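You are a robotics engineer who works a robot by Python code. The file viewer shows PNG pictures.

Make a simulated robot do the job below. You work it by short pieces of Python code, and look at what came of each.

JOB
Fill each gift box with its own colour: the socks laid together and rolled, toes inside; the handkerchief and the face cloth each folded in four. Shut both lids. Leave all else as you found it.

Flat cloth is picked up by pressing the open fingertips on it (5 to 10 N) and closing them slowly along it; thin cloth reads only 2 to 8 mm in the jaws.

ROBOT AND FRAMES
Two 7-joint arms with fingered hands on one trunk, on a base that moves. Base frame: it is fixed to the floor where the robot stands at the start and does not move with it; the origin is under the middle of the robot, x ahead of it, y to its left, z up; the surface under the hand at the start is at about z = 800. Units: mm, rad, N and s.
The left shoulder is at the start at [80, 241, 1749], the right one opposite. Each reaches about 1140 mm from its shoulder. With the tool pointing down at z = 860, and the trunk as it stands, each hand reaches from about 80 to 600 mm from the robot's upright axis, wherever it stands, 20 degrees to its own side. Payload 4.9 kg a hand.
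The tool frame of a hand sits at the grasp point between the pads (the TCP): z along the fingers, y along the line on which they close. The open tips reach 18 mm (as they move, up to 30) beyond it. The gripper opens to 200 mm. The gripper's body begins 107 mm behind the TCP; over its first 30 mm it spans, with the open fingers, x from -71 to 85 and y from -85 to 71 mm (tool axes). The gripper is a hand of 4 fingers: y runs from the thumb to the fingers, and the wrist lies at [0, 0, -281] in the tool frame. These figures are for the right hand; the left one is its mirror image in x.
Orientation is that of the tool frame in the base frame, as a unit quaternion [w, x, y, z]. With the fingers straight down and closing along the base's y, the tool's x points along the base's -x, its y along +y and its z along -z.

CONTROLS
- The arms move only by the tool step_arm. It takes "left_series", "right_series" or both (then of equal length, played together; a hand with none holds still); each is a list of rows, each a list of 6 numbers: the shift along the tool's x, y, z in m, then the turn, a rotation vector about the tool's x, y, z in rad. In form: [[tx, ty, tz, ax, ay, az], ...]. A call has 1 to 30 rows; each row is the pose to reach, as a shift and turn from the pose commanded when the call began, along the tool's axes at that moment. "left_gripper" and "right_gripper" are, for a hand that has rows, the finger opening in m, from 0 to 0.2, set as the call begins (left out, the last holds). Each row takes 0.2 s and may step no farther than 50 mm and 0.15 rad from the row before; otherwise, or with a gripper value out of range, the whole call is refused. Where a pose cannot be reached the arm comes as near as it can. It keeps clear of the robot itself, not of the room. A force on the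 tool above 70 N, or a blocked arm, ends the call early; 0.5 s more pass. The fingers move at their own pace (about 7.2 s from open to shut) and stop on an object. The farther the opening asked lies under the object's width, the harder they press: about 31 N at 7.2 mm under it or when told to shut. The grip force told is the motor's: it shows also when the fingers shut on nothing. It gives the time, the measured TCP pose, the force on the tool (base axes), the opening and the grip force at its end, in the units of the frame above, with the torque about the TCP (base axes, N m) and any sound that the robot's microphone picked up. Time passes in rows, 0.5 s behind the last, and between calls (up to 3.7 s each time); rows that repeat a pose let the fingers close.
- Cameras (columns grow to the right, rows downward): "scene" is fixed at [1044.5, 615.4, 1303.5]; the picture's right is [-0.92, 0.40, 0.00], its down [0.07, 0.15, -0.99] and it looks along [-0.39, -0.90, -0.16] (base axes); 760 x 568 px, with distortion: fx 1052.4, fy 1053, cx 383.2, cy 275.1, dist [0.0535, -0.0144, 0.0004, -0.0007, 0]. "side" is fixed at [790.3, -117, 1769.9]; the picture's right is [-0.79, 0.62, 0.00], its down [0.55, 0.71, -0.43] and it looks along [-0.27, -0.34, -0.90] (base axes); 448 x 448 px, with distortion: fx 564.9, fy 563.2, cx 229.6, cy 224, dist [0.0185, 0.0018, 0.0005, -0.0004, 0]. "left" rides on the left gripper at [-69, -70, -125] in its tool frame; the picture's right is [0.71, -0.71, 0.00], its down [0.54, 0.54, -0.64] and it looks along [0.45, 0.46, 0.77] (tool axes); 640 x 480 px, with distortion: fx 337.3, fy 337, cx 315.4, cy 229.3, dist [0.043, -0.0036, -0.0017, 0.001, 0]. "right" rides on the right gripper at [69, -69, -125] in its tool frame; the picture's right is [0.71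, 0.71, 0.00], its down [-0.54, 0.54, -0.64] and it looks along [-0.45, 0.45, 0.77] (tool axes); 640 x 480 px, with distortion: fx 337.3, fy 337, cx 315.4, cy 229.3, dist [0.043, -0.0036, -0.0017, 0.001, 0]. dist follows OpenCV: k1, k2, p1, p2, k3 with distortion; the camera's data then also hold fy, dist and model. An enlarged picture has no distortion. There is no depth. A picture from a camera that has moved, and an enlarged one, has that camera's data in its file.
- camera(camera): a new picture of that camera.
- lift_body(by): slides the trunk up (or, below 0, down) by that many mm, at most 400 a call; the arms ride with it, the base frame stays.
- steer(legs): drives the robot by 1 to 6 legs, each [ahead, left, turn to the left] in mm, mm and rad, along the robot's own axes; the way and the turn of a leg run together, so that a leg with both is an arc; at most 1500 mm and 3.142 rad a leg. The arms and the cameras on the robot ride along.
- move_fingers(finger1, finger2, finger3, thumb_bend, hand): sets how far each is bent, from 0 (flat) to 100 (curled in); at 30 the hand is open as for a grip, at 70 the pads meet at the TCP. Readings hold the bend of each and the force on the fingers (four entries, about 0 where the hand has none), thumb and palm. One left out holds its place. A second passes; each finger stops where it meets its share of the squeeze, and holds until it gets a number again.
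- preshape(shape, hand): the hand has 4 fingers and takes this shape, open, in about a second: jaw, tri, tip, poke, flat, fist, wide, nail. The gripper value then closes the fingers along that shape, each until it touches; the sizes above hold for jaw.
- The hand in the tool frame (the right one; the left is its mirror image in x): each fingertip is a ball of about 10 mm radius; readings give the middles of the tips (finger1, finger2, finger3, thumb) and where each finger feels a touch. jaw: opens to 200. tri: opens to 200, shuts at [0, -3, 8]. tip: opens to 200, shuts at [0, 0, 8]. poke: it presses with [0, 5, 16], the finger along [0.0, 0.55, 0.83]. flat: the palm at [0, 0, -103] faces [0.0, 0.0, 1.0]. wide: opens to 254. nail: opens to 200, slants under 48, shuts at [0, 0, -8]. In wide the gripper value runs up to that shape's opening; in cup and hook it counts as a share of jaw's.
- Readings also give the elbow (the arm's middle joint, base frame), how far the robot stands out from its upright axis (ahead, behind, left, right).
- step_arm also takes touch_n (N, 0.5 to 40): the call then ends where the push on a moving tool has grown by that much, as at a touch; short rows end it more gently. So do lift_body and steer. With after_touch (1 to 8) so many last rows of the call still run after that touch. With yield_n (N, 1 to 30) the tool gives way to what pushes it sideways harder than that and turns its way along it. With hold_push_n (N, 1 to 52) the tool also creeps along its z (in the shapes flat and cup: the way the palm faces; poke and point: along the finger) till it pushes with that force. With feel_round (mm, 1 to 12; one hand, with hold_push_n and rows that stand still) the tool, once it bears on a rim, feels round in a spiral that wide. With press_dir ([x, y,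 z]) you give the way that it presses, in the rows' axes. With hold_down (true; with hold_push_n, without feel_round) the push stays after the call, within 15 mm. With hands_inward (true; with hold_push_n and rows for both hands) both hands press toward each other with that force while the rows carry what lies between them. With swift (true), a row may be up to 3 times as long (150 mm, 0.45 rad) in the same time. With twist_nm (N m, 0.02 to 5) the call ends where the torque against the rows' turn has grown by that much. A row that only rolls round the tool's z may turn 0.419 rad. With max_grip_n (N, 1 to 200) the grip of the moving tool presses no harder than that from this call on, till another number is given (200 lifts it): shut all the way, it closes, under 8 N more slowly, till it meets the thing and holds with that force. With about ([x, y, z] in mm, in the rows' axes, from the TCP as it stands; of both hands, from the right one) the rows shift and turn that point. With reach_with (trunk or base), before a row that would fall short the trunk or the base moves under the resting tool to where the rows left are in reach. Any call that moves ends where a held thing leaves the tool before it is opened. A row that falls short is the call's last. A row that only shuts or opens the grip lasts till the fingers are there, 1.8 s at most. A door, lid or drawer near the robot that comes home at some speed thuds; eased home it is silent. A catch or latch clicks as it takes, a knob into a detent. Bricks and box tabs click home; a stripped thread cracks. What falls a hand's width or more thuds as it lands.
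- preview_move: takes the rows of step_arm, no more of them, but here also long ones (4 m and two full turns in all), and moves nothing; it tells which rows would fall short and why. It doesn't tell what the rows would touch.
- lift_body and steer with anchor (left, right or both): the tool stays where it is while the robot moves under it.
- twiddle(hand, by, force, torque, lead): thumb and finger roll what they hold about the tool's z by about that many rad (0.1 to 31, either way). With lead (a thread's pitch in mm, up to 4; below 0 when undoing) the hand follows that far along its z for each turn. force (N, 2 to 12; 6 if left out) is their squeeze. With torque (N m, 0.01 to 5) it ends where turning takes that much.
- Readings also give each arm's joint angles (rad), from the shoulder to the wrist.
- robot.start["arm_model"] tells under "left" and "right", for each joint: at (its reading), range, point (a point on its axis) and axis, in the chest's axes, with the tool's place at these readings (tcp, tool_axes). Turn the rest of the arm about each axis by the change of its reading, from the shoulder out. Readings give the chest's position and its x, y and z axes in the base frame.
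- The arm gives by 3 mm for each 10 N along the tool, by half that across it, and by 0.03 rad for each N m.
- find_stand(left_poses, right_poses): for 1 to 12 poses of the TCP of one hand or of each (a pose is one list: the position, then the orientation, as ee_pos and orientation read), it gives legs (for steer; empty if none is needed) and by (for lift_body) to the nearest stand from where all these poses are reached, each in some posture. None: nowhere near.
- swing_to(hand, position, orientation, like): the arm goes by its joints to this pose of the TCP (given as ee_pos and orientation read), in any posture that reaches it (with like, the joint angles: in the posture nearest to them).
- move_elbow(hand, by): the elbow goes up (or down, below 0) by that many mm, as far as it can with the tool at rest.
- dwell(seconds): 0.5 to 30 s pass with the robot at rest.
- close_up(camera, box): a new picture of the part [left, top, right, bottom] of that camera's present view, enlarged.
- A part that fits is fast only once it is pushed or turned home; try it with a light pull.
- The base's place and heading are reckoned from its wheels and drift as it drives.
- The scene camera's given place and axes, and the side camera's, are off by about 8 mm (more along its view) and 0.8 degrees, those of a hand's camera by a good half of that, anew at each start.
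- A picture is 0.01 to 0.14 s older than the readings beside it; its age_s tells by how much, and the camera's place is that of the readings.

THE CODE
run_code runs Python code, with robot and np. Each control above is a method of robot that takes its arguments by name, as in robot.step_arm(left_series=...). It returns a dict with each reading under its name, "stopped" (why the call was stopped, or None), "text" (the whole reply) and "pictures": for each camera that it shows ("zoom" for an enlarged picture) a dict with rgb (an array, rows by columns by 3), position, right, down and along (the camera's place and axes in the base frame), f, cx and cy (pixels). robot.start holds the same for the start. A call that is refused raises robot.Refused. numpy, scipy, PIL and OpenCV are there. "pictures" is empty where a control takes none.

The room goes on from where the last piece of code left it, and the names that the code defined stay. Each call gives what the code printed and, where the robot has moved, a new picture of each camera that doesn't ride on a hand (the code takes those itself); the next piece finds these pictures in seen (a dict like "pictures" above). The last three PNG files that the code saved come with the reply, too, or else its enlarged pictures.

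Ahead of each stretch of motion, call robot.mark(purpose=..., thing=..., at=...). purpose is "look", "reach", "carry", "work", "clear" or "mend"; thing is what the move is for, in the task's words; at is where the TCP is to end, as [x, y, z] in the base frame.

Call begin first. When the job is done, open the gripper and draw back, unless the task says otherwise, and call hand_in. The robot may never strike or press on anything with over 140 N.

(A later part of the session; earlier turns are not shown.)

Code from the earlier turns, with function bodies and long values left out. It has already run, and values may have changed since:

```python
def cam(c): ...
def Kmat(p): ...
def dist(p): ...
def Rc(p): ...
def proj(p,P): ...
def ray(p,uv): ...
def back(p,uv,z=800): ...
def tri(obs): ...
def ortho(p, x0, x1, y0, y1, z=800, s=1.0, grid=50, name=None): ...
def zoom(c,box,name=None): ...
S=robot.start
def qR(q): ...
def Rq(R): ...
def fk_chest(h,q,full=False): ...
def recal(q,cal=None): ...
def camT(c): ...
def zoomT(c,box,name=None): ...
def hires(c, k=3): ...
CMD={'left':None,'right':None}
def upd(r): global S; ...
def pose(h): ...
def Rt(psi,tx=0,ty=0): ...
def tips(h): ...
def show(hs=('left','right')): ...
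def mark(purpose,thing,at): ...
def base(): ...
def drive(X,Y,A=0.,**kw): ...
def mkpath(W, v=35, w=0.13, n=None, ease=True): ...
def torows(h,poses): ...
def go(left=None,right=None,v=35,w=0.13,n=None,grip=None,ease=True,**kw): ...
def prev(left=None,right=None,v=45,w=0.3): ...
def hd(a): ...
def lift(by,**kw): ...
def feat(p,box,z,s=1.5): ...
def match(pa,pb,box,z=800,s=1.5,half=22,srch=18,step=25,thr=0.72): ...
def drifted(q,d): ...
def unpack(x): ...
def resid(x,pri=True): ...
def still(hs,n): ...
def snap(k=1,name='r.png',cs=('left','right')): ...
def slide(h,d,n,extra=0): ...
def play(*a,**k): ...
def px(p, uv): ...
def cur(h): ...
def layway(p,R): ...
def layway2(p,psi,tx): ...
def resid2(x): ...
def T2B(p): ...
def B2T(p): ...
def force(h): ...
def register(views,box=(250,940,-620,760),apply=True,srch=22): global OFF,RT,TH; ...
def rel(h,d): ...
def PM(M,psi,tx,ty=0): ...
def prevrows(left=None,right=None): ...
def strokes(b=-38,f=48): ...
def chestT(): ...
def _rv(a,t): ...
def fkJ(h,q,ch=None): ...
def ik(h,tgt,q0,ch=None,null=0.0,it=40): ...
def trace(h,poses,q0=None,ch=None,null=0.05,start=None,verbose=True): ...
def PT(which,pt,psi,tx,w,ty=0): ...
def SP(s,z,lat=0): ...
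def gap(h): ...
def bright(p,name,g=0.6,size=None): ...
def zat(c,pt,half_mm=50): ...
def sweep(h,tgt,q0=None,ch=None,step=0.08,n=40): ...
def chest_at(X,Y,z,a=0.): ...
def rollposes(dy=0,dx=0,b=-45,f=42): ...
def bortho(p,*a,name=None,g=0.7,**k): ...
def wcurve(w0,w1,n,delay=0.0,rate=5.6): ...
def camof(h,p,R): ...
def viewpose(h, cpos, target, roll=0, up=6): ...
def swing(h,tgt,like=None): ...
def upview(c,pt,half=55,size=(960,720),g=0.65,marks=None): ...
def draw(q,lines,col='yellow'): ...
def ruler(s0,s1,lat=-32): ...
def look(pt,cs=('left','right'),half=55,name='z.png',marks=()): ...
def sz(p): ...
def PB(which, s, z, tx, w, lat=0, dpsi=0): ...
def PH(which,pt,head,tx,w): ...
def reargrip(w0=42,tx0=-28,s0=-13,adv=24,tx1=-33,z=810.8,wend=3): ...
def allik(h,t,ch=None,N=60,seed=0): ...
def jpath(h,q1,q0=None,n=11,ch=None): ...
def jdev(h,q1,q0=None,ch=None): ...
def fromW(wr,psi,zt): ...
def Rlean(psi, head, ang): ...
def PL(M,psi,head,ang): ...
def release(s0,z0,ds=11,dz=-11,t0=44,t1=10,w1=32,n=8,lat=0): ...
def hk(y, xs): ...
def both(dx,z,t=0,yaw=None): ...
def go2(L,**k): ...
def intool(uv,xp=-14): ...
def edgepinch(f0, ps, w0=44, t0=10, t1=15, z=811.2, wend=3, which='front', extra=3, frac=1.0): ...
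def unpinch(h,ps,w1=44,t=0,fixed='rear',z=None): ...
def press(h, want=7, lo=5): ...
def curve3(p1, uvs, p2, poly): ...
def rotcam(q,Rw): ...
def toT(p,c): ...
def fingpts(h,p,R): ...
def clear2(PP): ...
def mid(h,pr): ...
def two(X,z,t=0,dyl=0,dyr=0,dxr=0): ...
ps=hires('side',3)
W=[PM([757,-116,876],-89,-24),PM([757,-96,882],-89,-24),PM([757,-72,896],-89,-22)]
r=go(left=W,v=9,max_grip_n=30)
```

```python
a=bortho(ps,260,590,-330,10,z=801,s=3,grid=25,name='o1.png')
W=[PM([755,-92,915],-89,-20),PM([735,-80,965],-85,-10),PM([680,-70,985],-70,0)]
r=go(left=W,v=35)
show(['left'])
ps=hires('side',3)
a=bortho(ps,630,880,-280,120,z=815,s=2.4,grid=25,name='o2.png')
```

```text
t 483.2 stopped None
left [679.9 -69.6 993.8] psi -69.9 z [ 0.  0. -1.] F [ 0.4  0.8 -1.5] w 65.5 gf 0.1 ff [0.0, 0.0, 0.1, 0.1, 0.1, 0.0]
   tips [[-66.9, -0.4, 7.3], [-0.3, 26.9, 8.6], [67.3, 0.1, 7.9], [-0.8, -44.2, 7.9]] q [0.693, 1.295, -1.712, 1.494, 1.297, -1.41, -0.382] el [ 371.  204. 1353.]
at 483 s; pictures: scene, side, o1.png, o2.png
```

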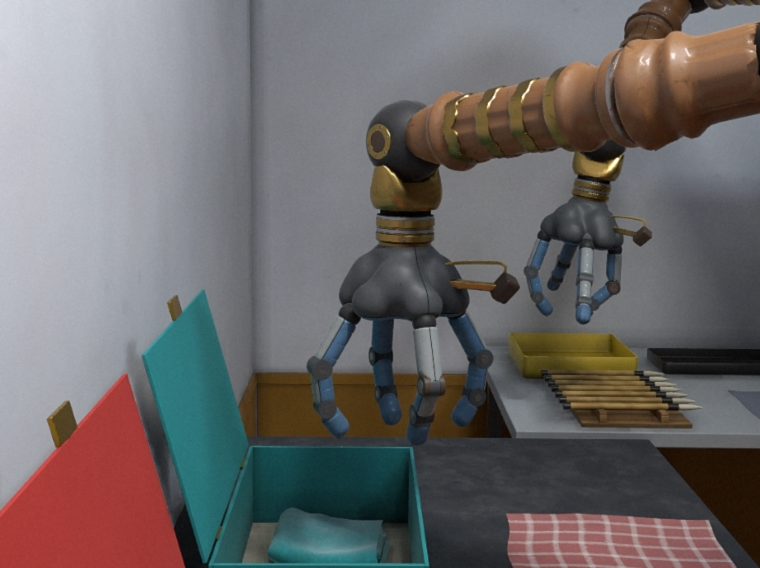

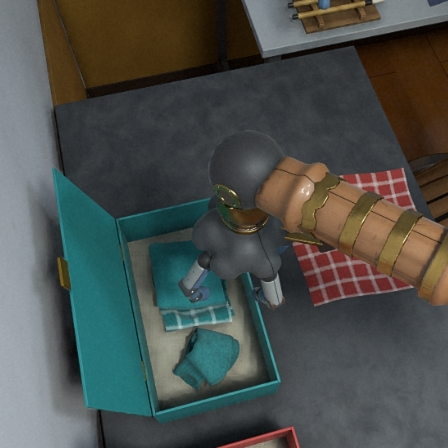

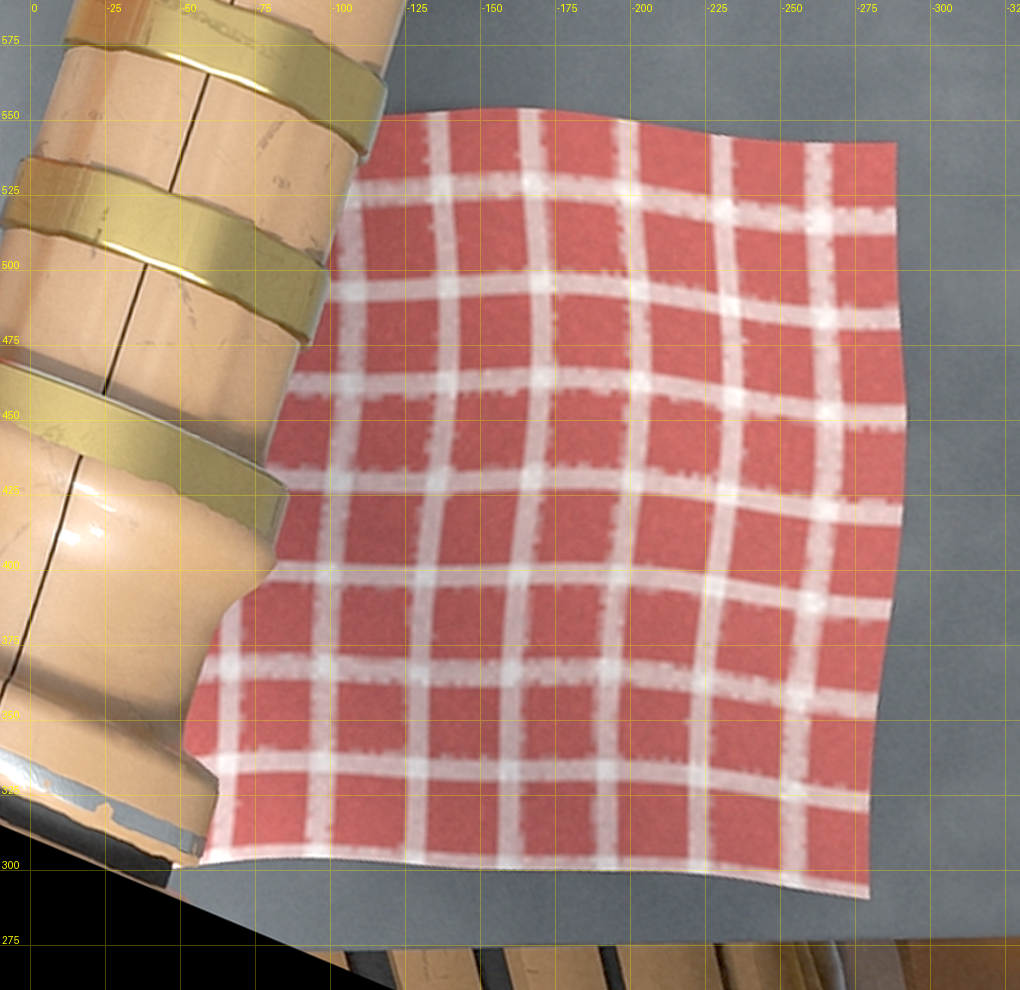

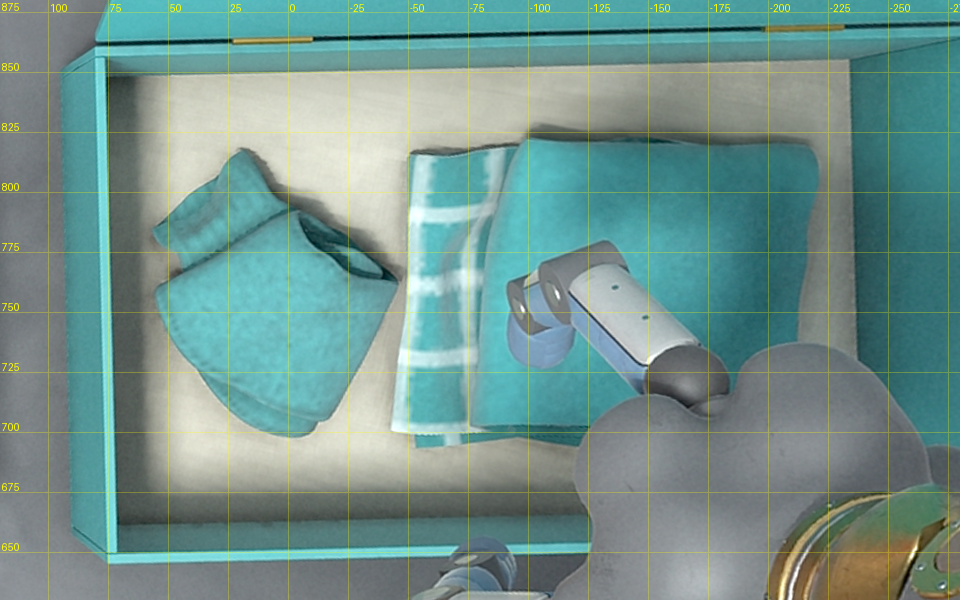

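```python
def fingpts(h,p,R,t=None):
    t=np.array(S[h+'_fingertips']) if t is None else t;out=[];sx=1 if h=='right' else -1
    for k in range(4):
        u=t[k].copy();r_=np.hypot(u[0],u[1]);d=np.array([[sx,0,0],[0,1,0],[-sx,0,0],[0,-1,0]][k],float)
        kr=np.interp(r_,[10,40,70,116,146],[53,76,91,103,108]);kz=np.interp(r_,[10,40,70,116,146],[-51,-54,-61,-68,-72])
        pl=np.array([u,d*kr+[0,0,kz],d*50+[0,0,-120]])
        s_=np.linspace(0,2,21);out.append(np.c_[[np.interp(s_,[0,1,2],pl[:,i]) for i in range(3)]].T)
    out.append([[69*sx,-69,-125]])
    return p+np.vstack(out)@R.T
def opentips(h,w=46):
    sx=1 if h=='right' else -1
    return np.array([[146*sx,0,-13],[0,w/2+10,8],[-146*sx,0,-13],[0,-w/2-10,8]],float)
def clear2(PP,op=False):
    from scipy.spatial.distance import cdist
    return [int(cdist(fingpts('left',*a,opentips('left') if op else None),fingpts('right',*b,opentips('right') if op else None)).min()) for a,b in zip(PP['left'],PP['right'])]
pL=np.array([424,-55,0.]);pR=np.array([417,-274.5,0.]);HD=-1.8;Y1=HD+14
def both(dx,z,t=0,yaw=None,sp=0):
    y=Y1 if yaw is None else yaw;e=hd(HD+90)*sp
    return PM(pL+hd(HD)*dx+e+[0,0,z],y,t),PM(pR+hd(HD)*dx-e+[0,0,z],y,t)
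WL=[PM([560,-55,965],-25,0),PM([455,-52,915],10,0),both(0,870)[0]]
WR=[PM([405,-500,960],8,-5),PM([410,-330,910],12,0),both(0,870)[1]]
PP=mkpath({'left':WL,'right':WR},40,0.14);print(len(PP['left']),clear2(PP,True))
F1=[both(0,809),both(-15,858),both(-65,932),both(0,888,15),both(85,825,33),both(104,836,27)]
trace('left',WL+[a[0] for a in F1]);trace('right',WR+[a[1] for a in F1])
r=prev(WL,WR)
```

```text
14 [418, 370, 325, 283, 245, 211, 174, 140, 113, 97, 96, 74, 57, 53]
0 [ 0.9   1.21 -1.79  1.84  1.16 -1.47  0.56] mg 0.54 j6 e 0.000 el [ 305.  267. 1313.]
1 [ 1.09  1.1  -1.96  2.06  0.97 -1.49  1.25] mg 0.51 j4 e 0.000 el [ 232.  293. 1260.]
2 [ 1.12  1.07 -2.07  2.05  0.89 -1.42  1.33] mg 0.49 j3 e 0.000 el [ 217.  293. 1247.]
3 [ 1.11  1.01 -2.14  1.94  0.82 -1.33  1.29] mg 0.43 j3 e 0.000 el [ 211.  278. 1223.]
4 [ 1.14  1.06 -2.12  2.07  0.86 -1.4   1.34] mg 0.45 j3 e 0.000 el [ 207.  295. 1242.]
5 [ 1.19  1.16 -2.11  2.3   0.91 -1.48  1.46] mg 0.26 j4 e 0.000 el [ 198.  325. 1281.]
6 [ 1.01  1.15 -1.99  1.89  1.27 -1.44  1.2 ] mg 0.57 j6 e 0.000 el [ 262.  284. 1279.]
7 [ 0.66  1.07 -1.86  1.16  1.62 -1.54  0.77] mg 0.47 j6 e 0.000 el [ 348.  171. 1254.]
8 [ 0.68  1.12 -1.89  1.26  1.58 -1.46  0.83] mg 0.55 j6 e 0.000 el [ 350.  185. 1272.]
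0 [ 1.02  1.45 -2.16  2.3   0.97 -1.2   1.31] mg 0.26 j4 e 0.000 el [ 286. -875. 1406.]
1 [ 0.62  1.23 -2.05  2.06  1.03 -1.34  1.38] mg 0.50 j4 e 0.000 el [ 383. -728. 1312.]
2 [ 0.49  1.14 -2.02  1.91  1.   -1.34  1.39] mg 0.55 j3 e 0.000 el [ 393. -671. 1277.]
3 [ 0.49  1.05 -2.06  1.8   0.93 -1.28  1.34] mg 0.50 j3 e 0.000 el [ 376. -661. 1242.]
4 [ 0.51  1.08 -2.02  1.92  0.94 -1.37  1.38] mg 0.54 j3 e 0.000 el [ 379. -674. 1254.]
5 [ 0.52  1.15 -1.99  2.14  0.99 -1.48  1.54] mg 0.42 j4 e 0.000 el [ 391. -681. 1280.]
6 [ 0.43  1.14 -1.91  1.74  1.33 -1.43  1.19] mg 0.58 j6 e 0.000 el [ 405. -648. 1282.]
7 [ 0.11  1.08 -1.81  0.94  1.66 -1.55  0.66] mg 0.45 j6 e 0.000 el [ 415. -521. 1261.]
8 [ 0.17  1.13 -1.84  1.06  1.62 -1.48  0.72] mg 0.53 j6 e 0.000 el [ 424. -545. 1279.]
every row is in reach
left fingertips at the last pose, as now bent (base frame): [[355.0, -283.0, 870.0], [394.0, -223.0, 870.0], [381.0, -152.0, 870.0], [325.0, -209.0, 870.0]]
right fingertips at the last pose, as now bent (base frame): [[304.0, -274.0, 890.0], [302.0, -421.0, 871.0], [246.0, -558.0, 892.0], [248.0, -410.0, 870.0]]
at 483 s; pictures: scene, side
```

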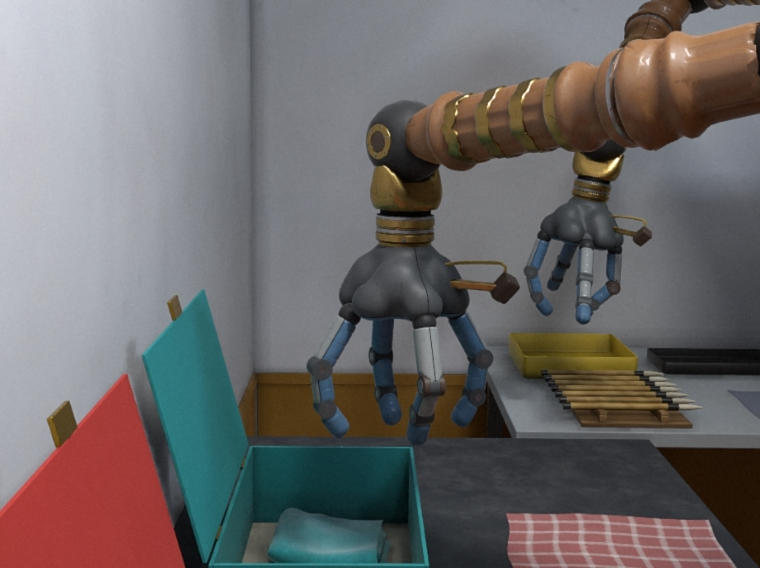

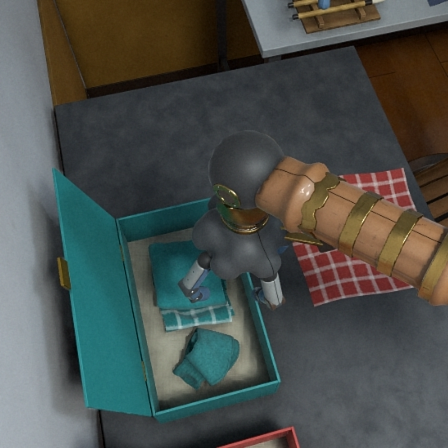

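```python
mark('reach','red handkerchief',WL[-1][0])
r=go(WL,WR,v=40,w=0.14,grip={'left':46,'right':46})
show()
P=snap(3)
a=bortho(P['left'],280,570,-320,0,z=801,s=3,grid=25,name='o1.png')
a=bortho(P['right'],280,570,-320,0,z=801,s=3,grid=25,name='o2.png')
```

```text
t 487.0 stopped None
left [423.4 -55.1 877.8] psi 12.4 z [ 0. -0. -1.] F [ 1.  -0.6  1.2] w 46.4 gf 0.1 ff [0.1, 0.1, 0.0, 0.1, 0.0, 0.1]
   tips [[-146.3, -0.1, -12.7], [0.3, 32.4, 8.3], [142.9, -0.5, -11.7], [0.2, -33.5, 7.9]] q [1.203, 0.956, -2.028, 2.063, 0.82, -1.522, 1.234] el [ 177.  278. 1208.]
right [ 418.3 -273.7  879.6] psi 12.0 z [ 0. -0. -1.] F [3.  0.7 0.1] w 43.6 gf 0.1 ff [0.0, 0.0, 0.1, 0.0, 0.0, 0.1]
   tips [[144.5, -0.9, -10.8], [-0.3, 32.2, 8.4], [-146.0, 0.2, -12.3], [0.0, -32.5, 8.9]] q [0.403, 1.283, -2.115, 1.92, 1.075, -1.192, 1.494] el [ 425. -652. 1333.]
at 487 s; pictures: scene, side, r.png, o1.png, o2.png
```

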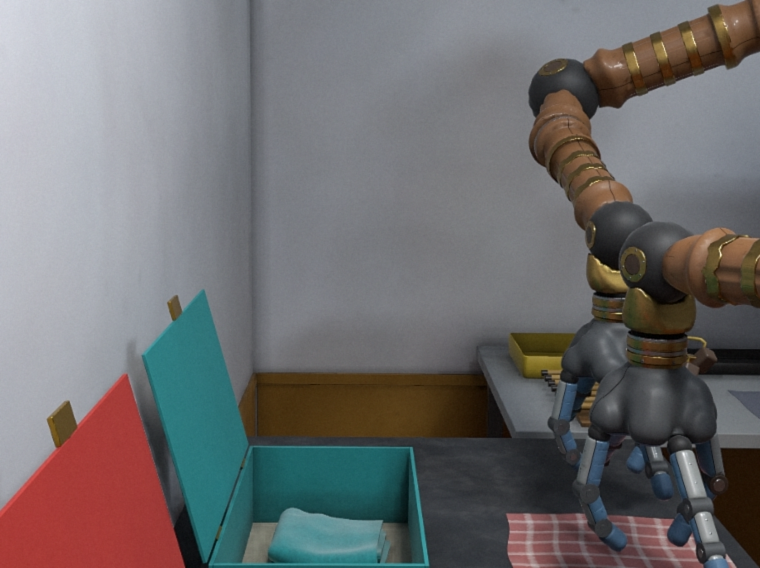

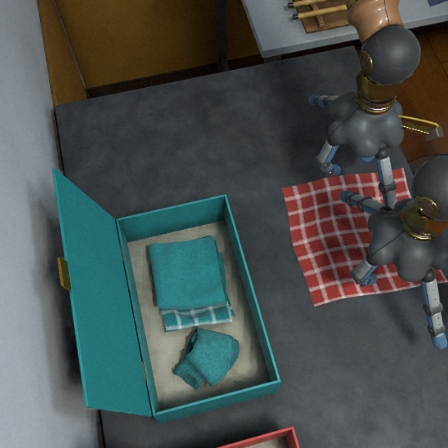

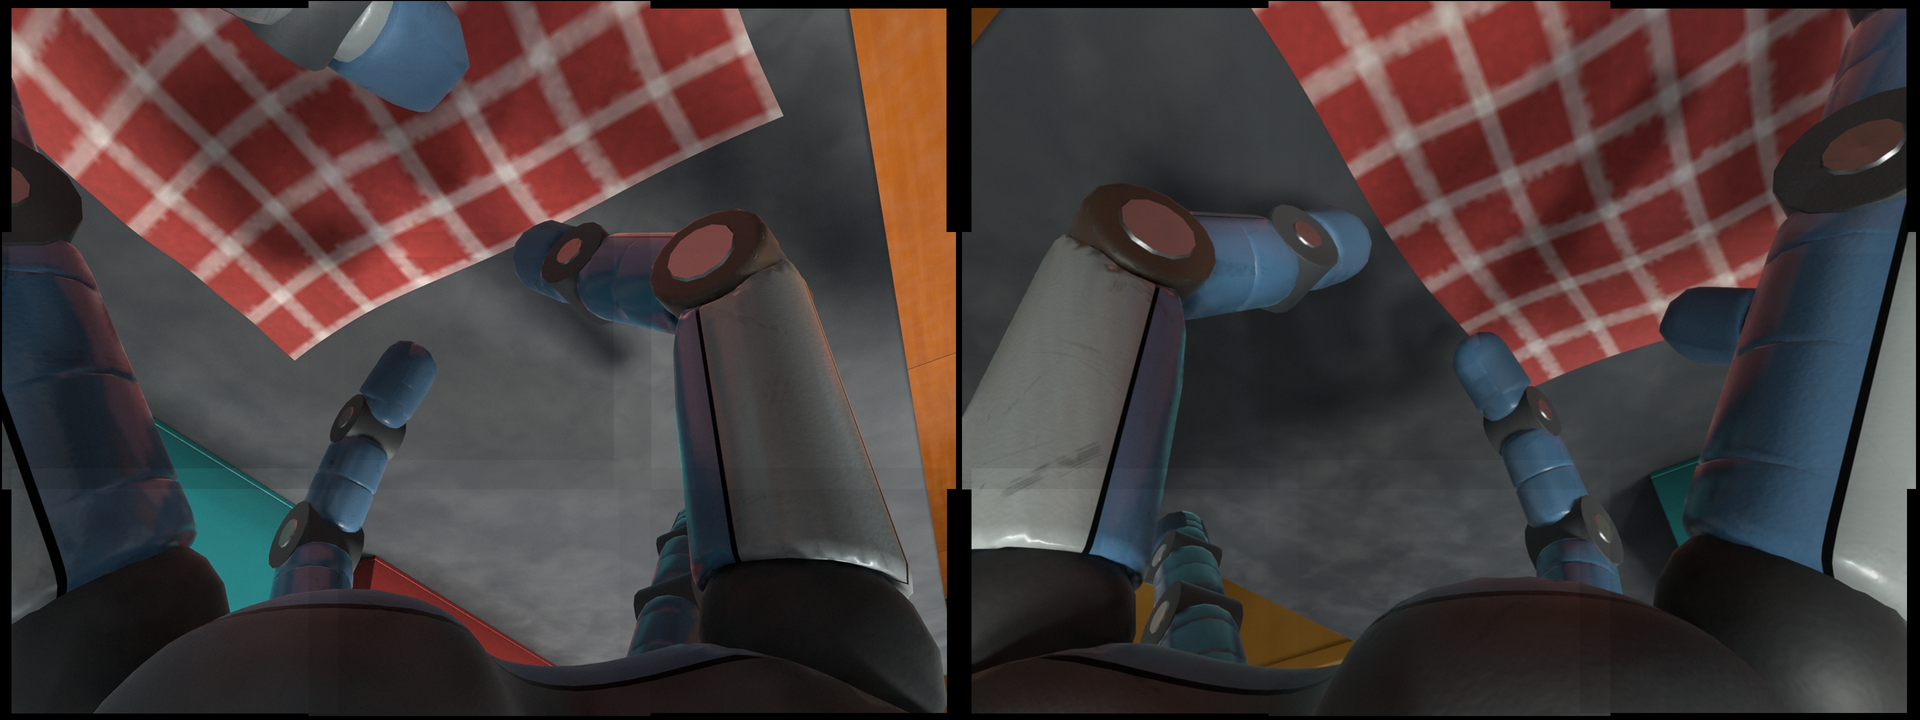

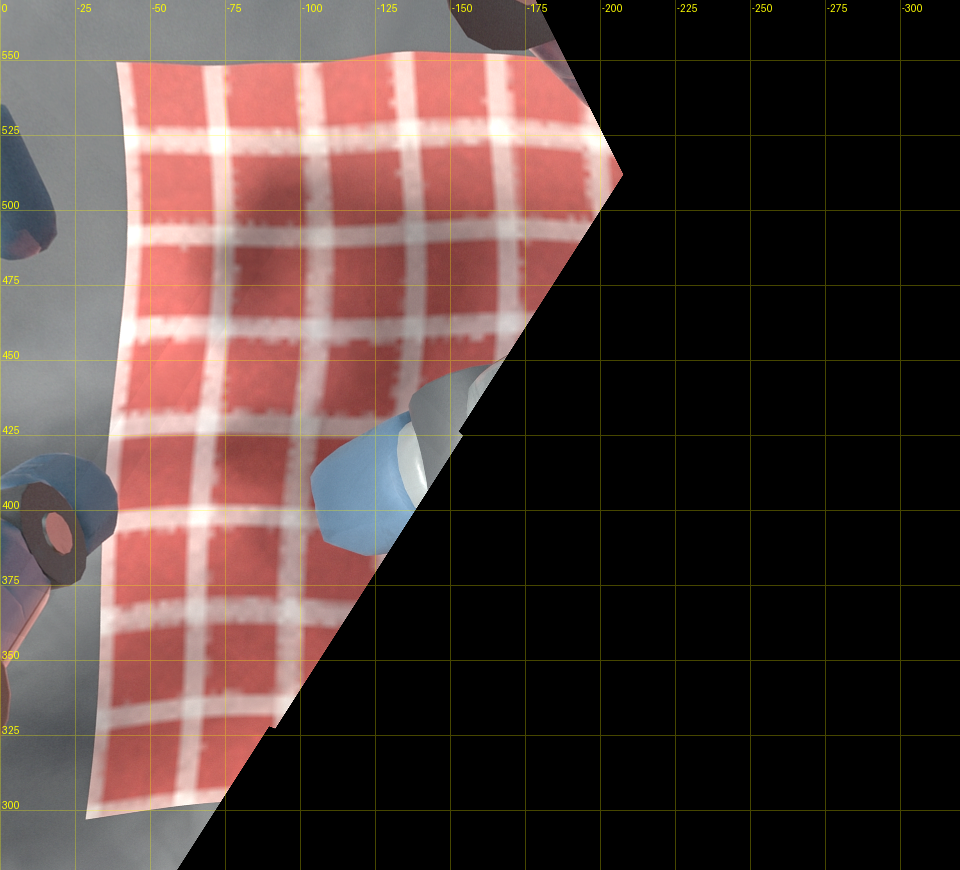

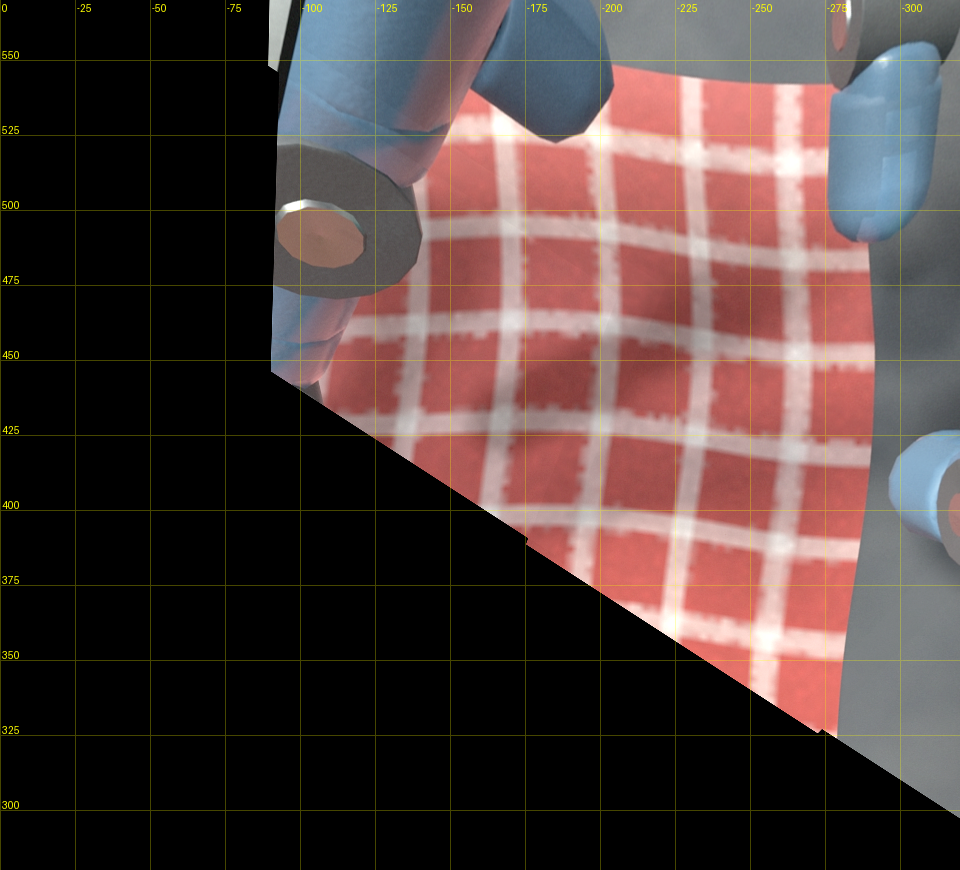

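```python
pL=np.array([423.5,-56,0.]);pR=np.array([417,-271,0.]);HD=-1.8;Y1=10
L=[both(0,830),both(0,808.7)]
print(clear2(mkpath({'left':[a[0] for a in L],'right':[a[1] for a in L]})))
mark('reach','red handkerchief',L[-1][0][0])
r=go2(L,v=20,max_grip_n=14)
print(force('left'),force('right'))
show()
```

```text
[49, 44, 43, 43]
[-1.20311659  1.00125445  6.6       ] [0.22216996 1.73511974 8.4       ]
t 488.5 stopped None
left [423.  -56.1 819.4] psi 10.0 z [ 0.   -0.01 -1.  ] F [-1.2  1.   6.6] w 47.2 gf 0.1 ff [0.0, 0.0, 0.0, 0.1, 0.0, 0.1]
   tips [[-146.3, -0.1, -12.7], [0.3, 32.4, 8.3], [142.9, -0.5, -11.7], [-0.2, -31.5, 8.3]] q [1.197, 0.916, -2.098, 1.948, 0.763, -1.419, 1.164] el [ 173.  266. 1191.]
right [ 416.3 -270.7  819.4] psi 10.0 z [-0.01  0.   -1.  ] F [0.2 1.7 8.4] w 45.7 gf 0.1 ff [0.0, 0.1, 0.0, 0.0, 0.0, 0.0]
   tips [[144.5, -0.9, -10.8], [0.0, 32.1, 7.7], [-146.0, 0.2, -12.3], [0.3, -31.8, 8.0]] q [0.379, 1.201, -2.164, 1.798, 1.026, -1.129, 1.491] el [ 415. -638. 1297.]
at 488 s; pictures: scene, side
```

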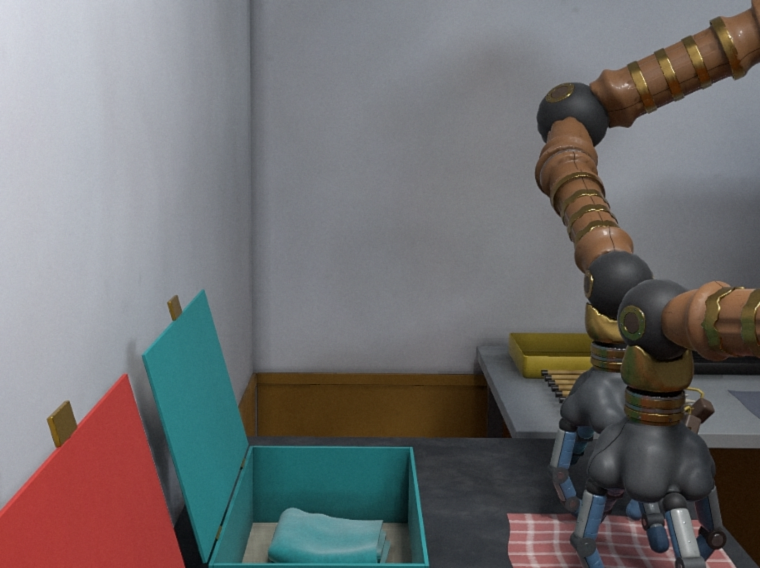

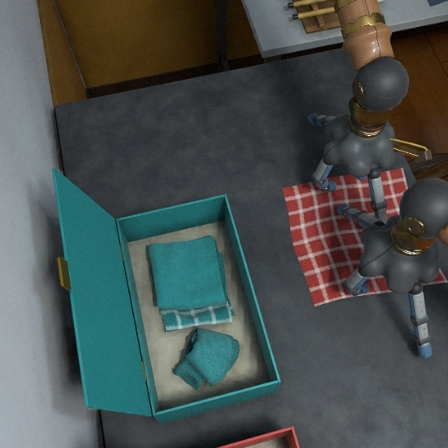

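```python
r=play(still(['left','right'],11),{'left':0,'right':0},hold_push_n=7.5)
show();print(gap('left'),gap('right'))
P=snap(1)
```

```text
t 493.2 stopped None
left [423.6 -56.5 820.5] psi 10.0 z [ 0.01 -0.   -1.  ] F [-1.8  1.4  7.1] w 0.0 gf 13.8 ff [0.0, 0.0, 0.1, 0.0, 0.0, 0.0]
   tips [[-116.1, -0.3, 6.0], [0.1, 9.8, 9.5], [119.0, 0.1, 5.7], [-0.5, -8.5, 8.9]] q [1.197, 0.916, -2.096, 1.953, 0.761, -1.421, 1.166] el [ 173.  266. 1191.]
right [ 416.7 -270.3  820.3] psi 10.0 z [-0.  0. -1.] F [ 1.1 -0.2  7.8] w 0.0 gf 14.3 ff [0.0, 0.1, 0.1, 0.0, 0.1, 0.1]
   tips [[122.9, -0.3, 4.4], [0.4, 10.7, 9.2], [-115.7, 0.0, 5.9], [-0.2, -8.6, 9.0]] q [0.379, 1.201, -2.162, 1.801, 1.025, -1.131, 1.492] el [ 415. -638. 1297.]
18.3 19.3
at 493 s; pictures: scene, side, r.png
```

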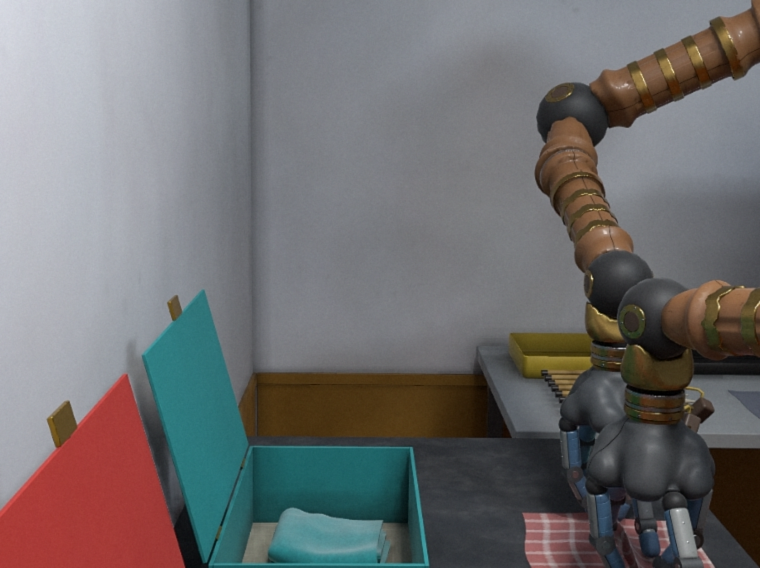

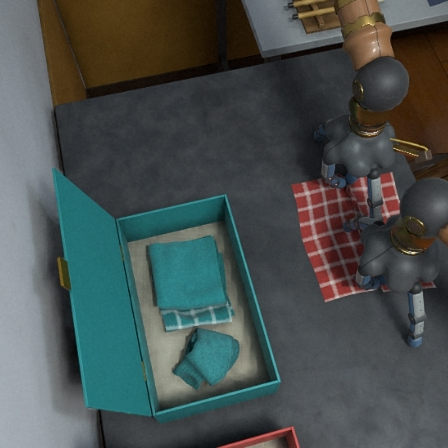

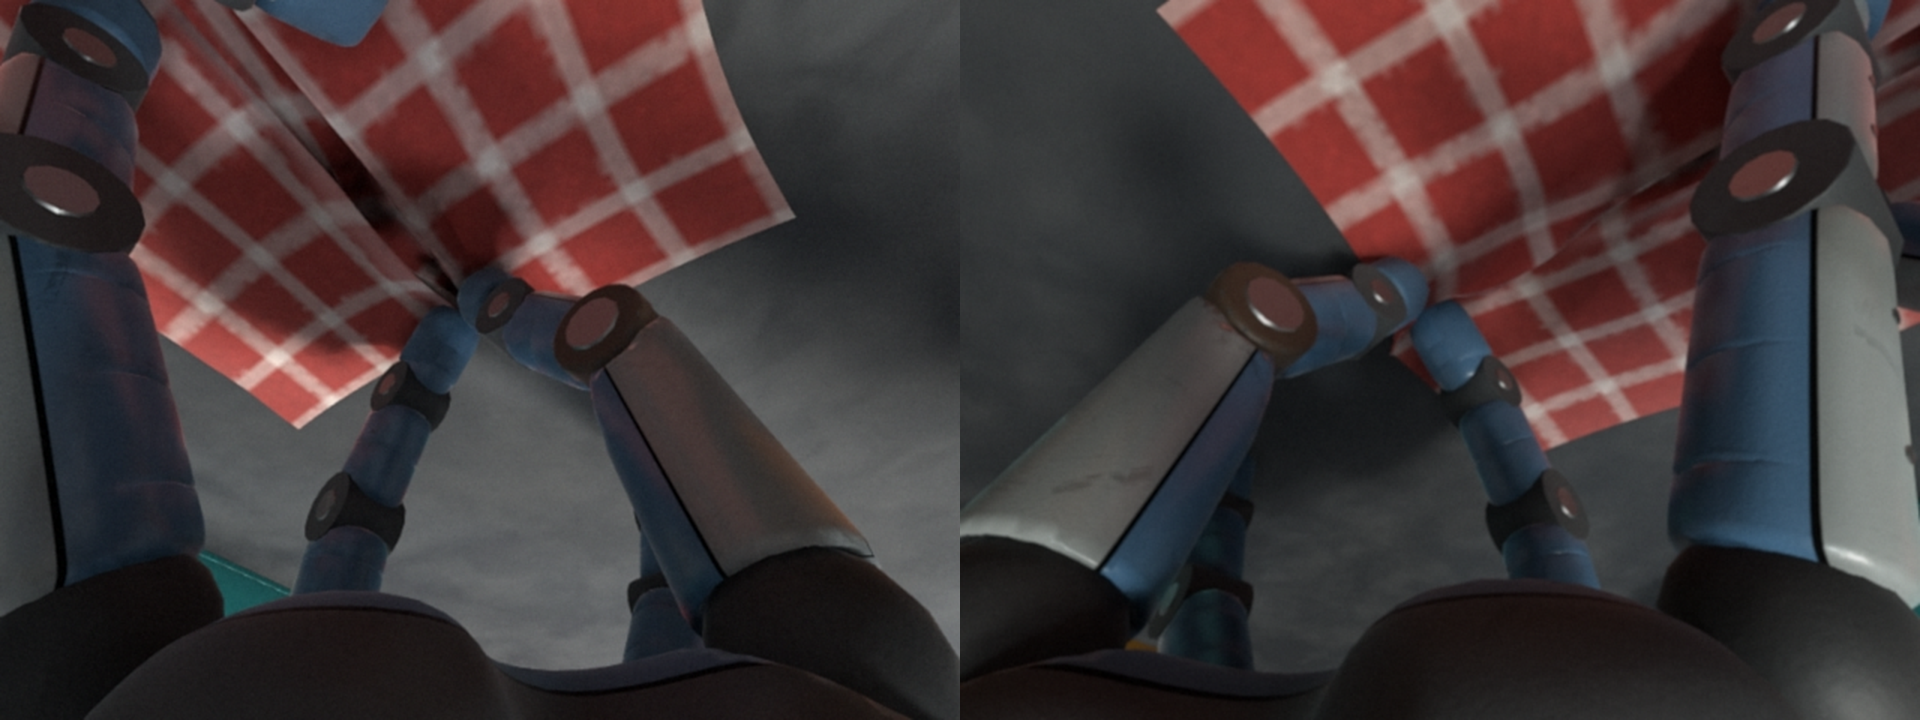

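```python
L=[both(-4,830),both(-15,858,sp=0.7),both(-40,900,sp=1.5),both(-65,932,sp=1.5)]
mark('work','red handkerchief',L[-1][0][0])
r=go2(L,v=20)
show();print(gap('left'),gap('right'))
P=snap(1)
Z=look([360,-160,880],cs=('scene','side'),half=130,name='z.png')
```

```text
t 495.6 stopped None
left [358.9 -52.3 939.8] psi 10.0 z [-0.  0. -1.] F [ 0.6  0.1 -1.1] w 0.0 gf 13.8 ff [0.1, 0.0, 0.0, 0.0, 0.1, 0.1]
   tips [[-116.1, -0.3, 6.0], [0.1, 9.8, 9.5], [115.6, 0.2, 6.3], [-0.5, -8.5, 8.9]] q [1.295, 1.012, -2.068, 2.306, 0.841, -1.63, 1.3] el [ 150.  306. 1227.]
right [ 351.8 -270.9  940.5] psi 10.2 z [ 0. -0. -1.] F [ 1.   1.6 -1.9] w 0.0 gf 13.7 ff [0.0, 0.0, 0.0, 0.1, 0.0, 0.0]
   tips [[122.9, -0.3, 4.4], [0.4, 10.7, 9.2], [-115.7, 0.0, 5.9], [-0.2, -8.6, 9.0]] q [0.415, 1.316, -2.079, 2.145, 1.058, -1.311, 1.698] el [ 428. -659. 1349.]
18.3 19.3
at 497 s; pictures: scene, side, r.png, z.png
```

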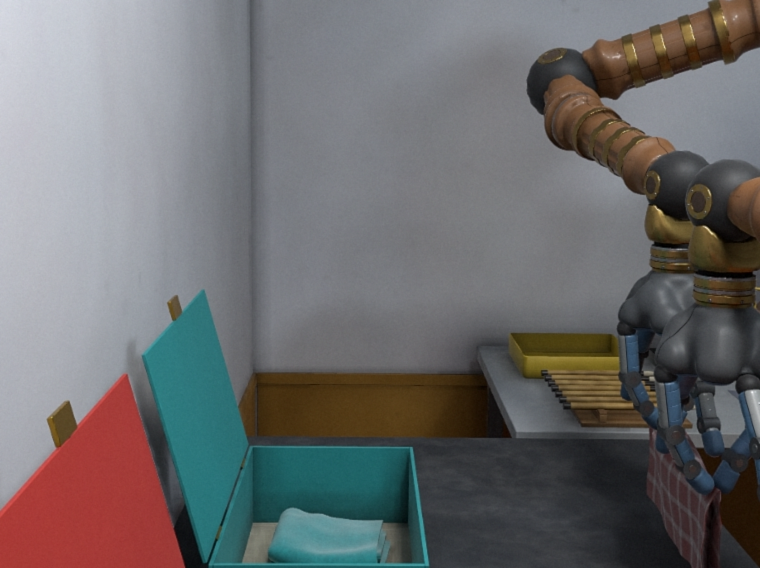

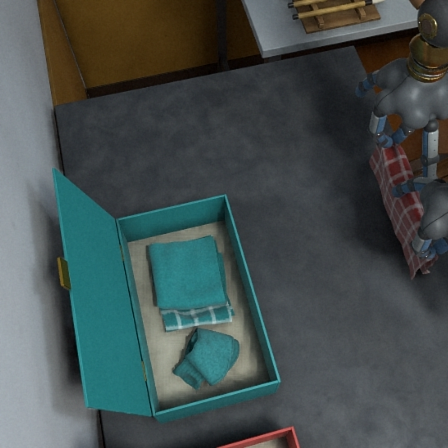

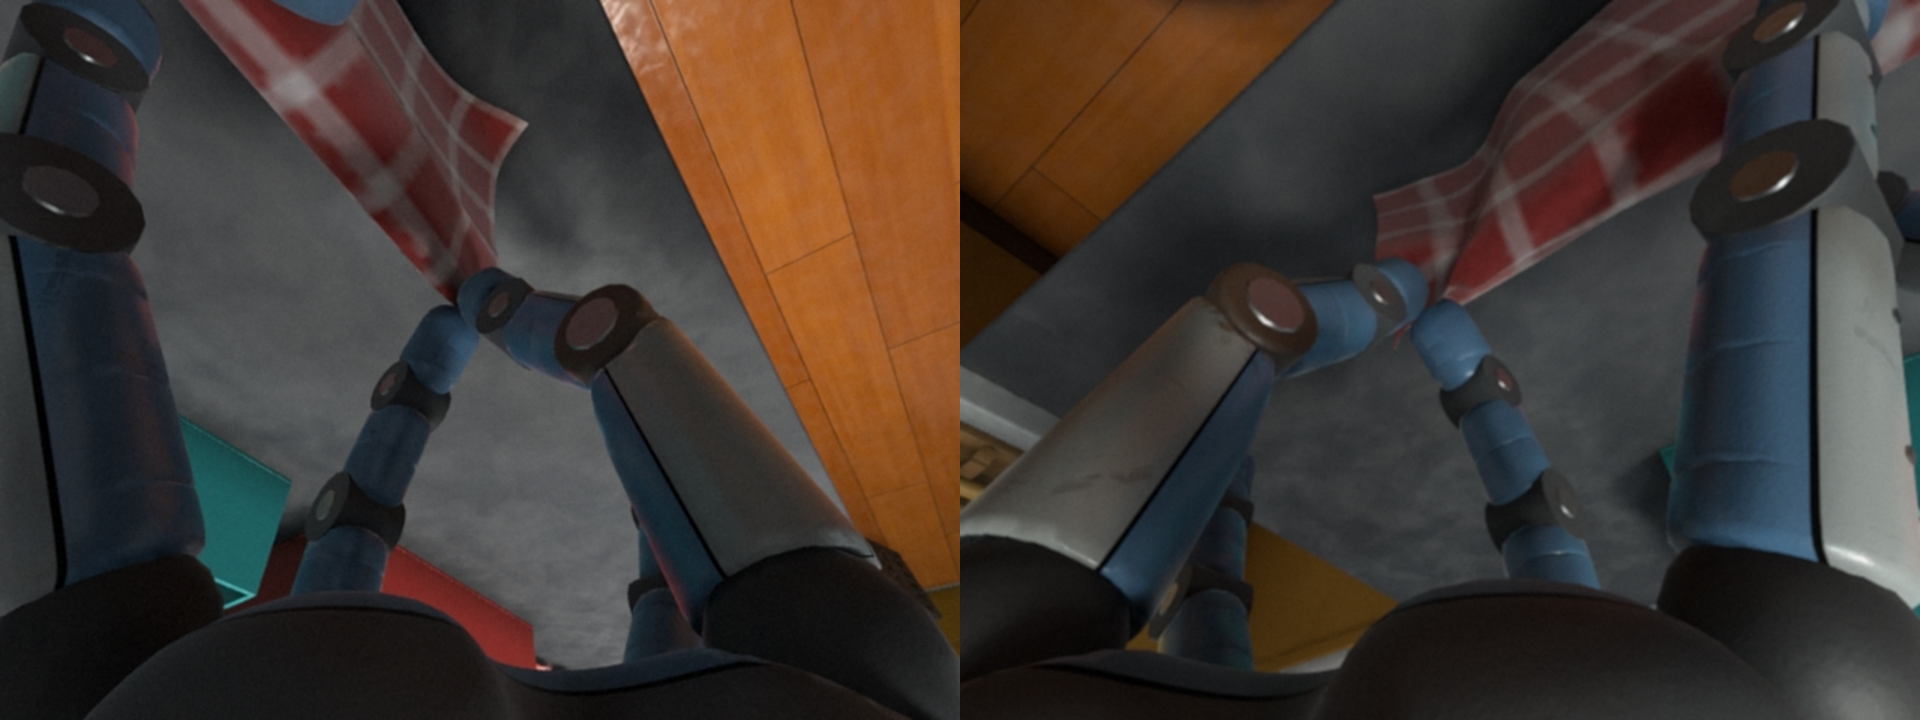

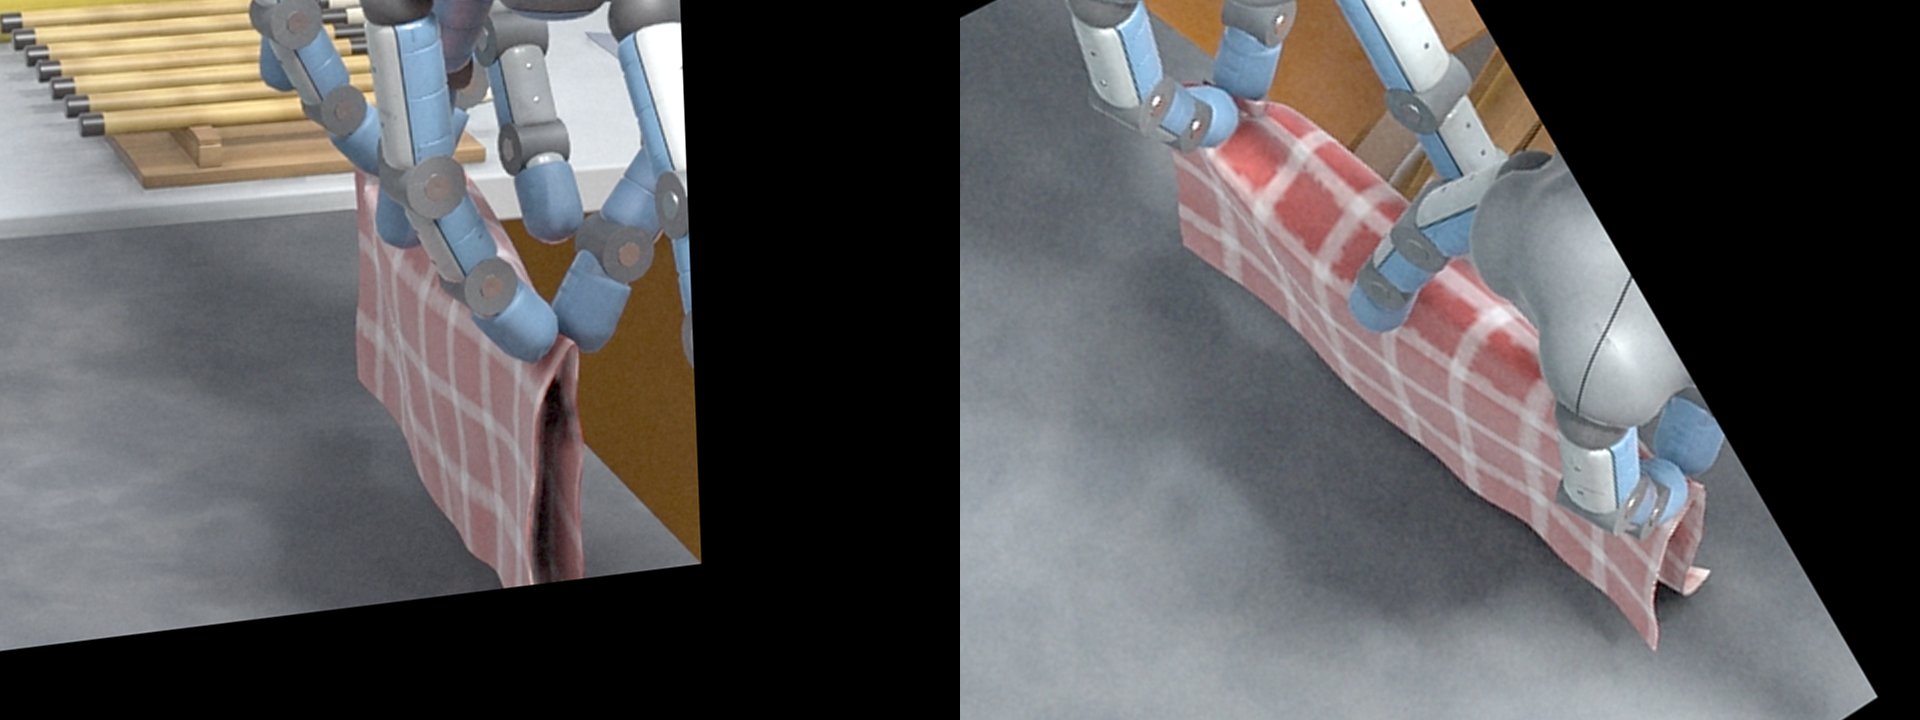

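```python
L=[both(-42,912,5,sp=1.5),both(0,888,15,sp=1.5),both(48,850,28,sp=1.5),both(85,825,33,sp=1.5)]
r=prev([a[0] for a in L],[a[1] for a in L])
if 'every row' in r['text']:
    mark('work','red handkerchief',L[-1][0][0])
    r=go2(L,v=18)
    show();print(gap('left'),gap('right'))
    P=snap(1)
    Z=look([460,-160,820],cs=('scene','side'),half=130,name='z.png')
```

```text
every row is in reach
left fingertips at the last pose, as now bent (base frame): [[418.0, -366.0, 825.0], [452.0, -255.0, 817.0], [473.0, -140.0, 826.0], [437.0, -251.0, 827.0]]
right fingertips at the last pose, as now bent (base frame): [[382.0, -333.0, 829.0], [360.0, -453.0, 819.0], [325.0, -563.0, 827.0], [344.0, -449.0, 829.0]]
t 499.5 stopped None
left [512.6 -55.8 830.6] psi 9.9 z [-0.54 -0.09 -0.84] F [ 0.9  1.7 -0.2] w 0.0 gf 14.6 ff [0.1, 0.0, 0.1, 0.1, 0.0, 0.0]
   tips [[-116.1, -0.3, 6.0], [0.1, 9.8, 9.5], [115.6, 0.2, 6.3], [-0.5, -8.5, 8.9]] q [0.688, 0.941, -1.665, 1.175, 1.391, -1.695, 0.735] el [ 319.  158. 1214.]
right [ 505.9 -274.3  831.7] psi 10.0 z [-0.53 -0.1  -0.84] F [ 0.3 -1.6 -1.1] w 0.0 gf 14.4 ff [0.0, 0.1, 0.0, 0.1, 0.1, 0.0]
   tips [[122.9, -0.3, 4.4], [0.4, 10.7, 9.2], [-115.7, 0.0, 5.9], [-0.2, -8.6, 9.0]] q [0.122, 1.124, -1.887, 0.977, 1.744, -1.492, 0.702] el [ 421. -529. 1276.]
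18.3 19.3
at 500 s; pictures: scene, side, r.png, z.png
```

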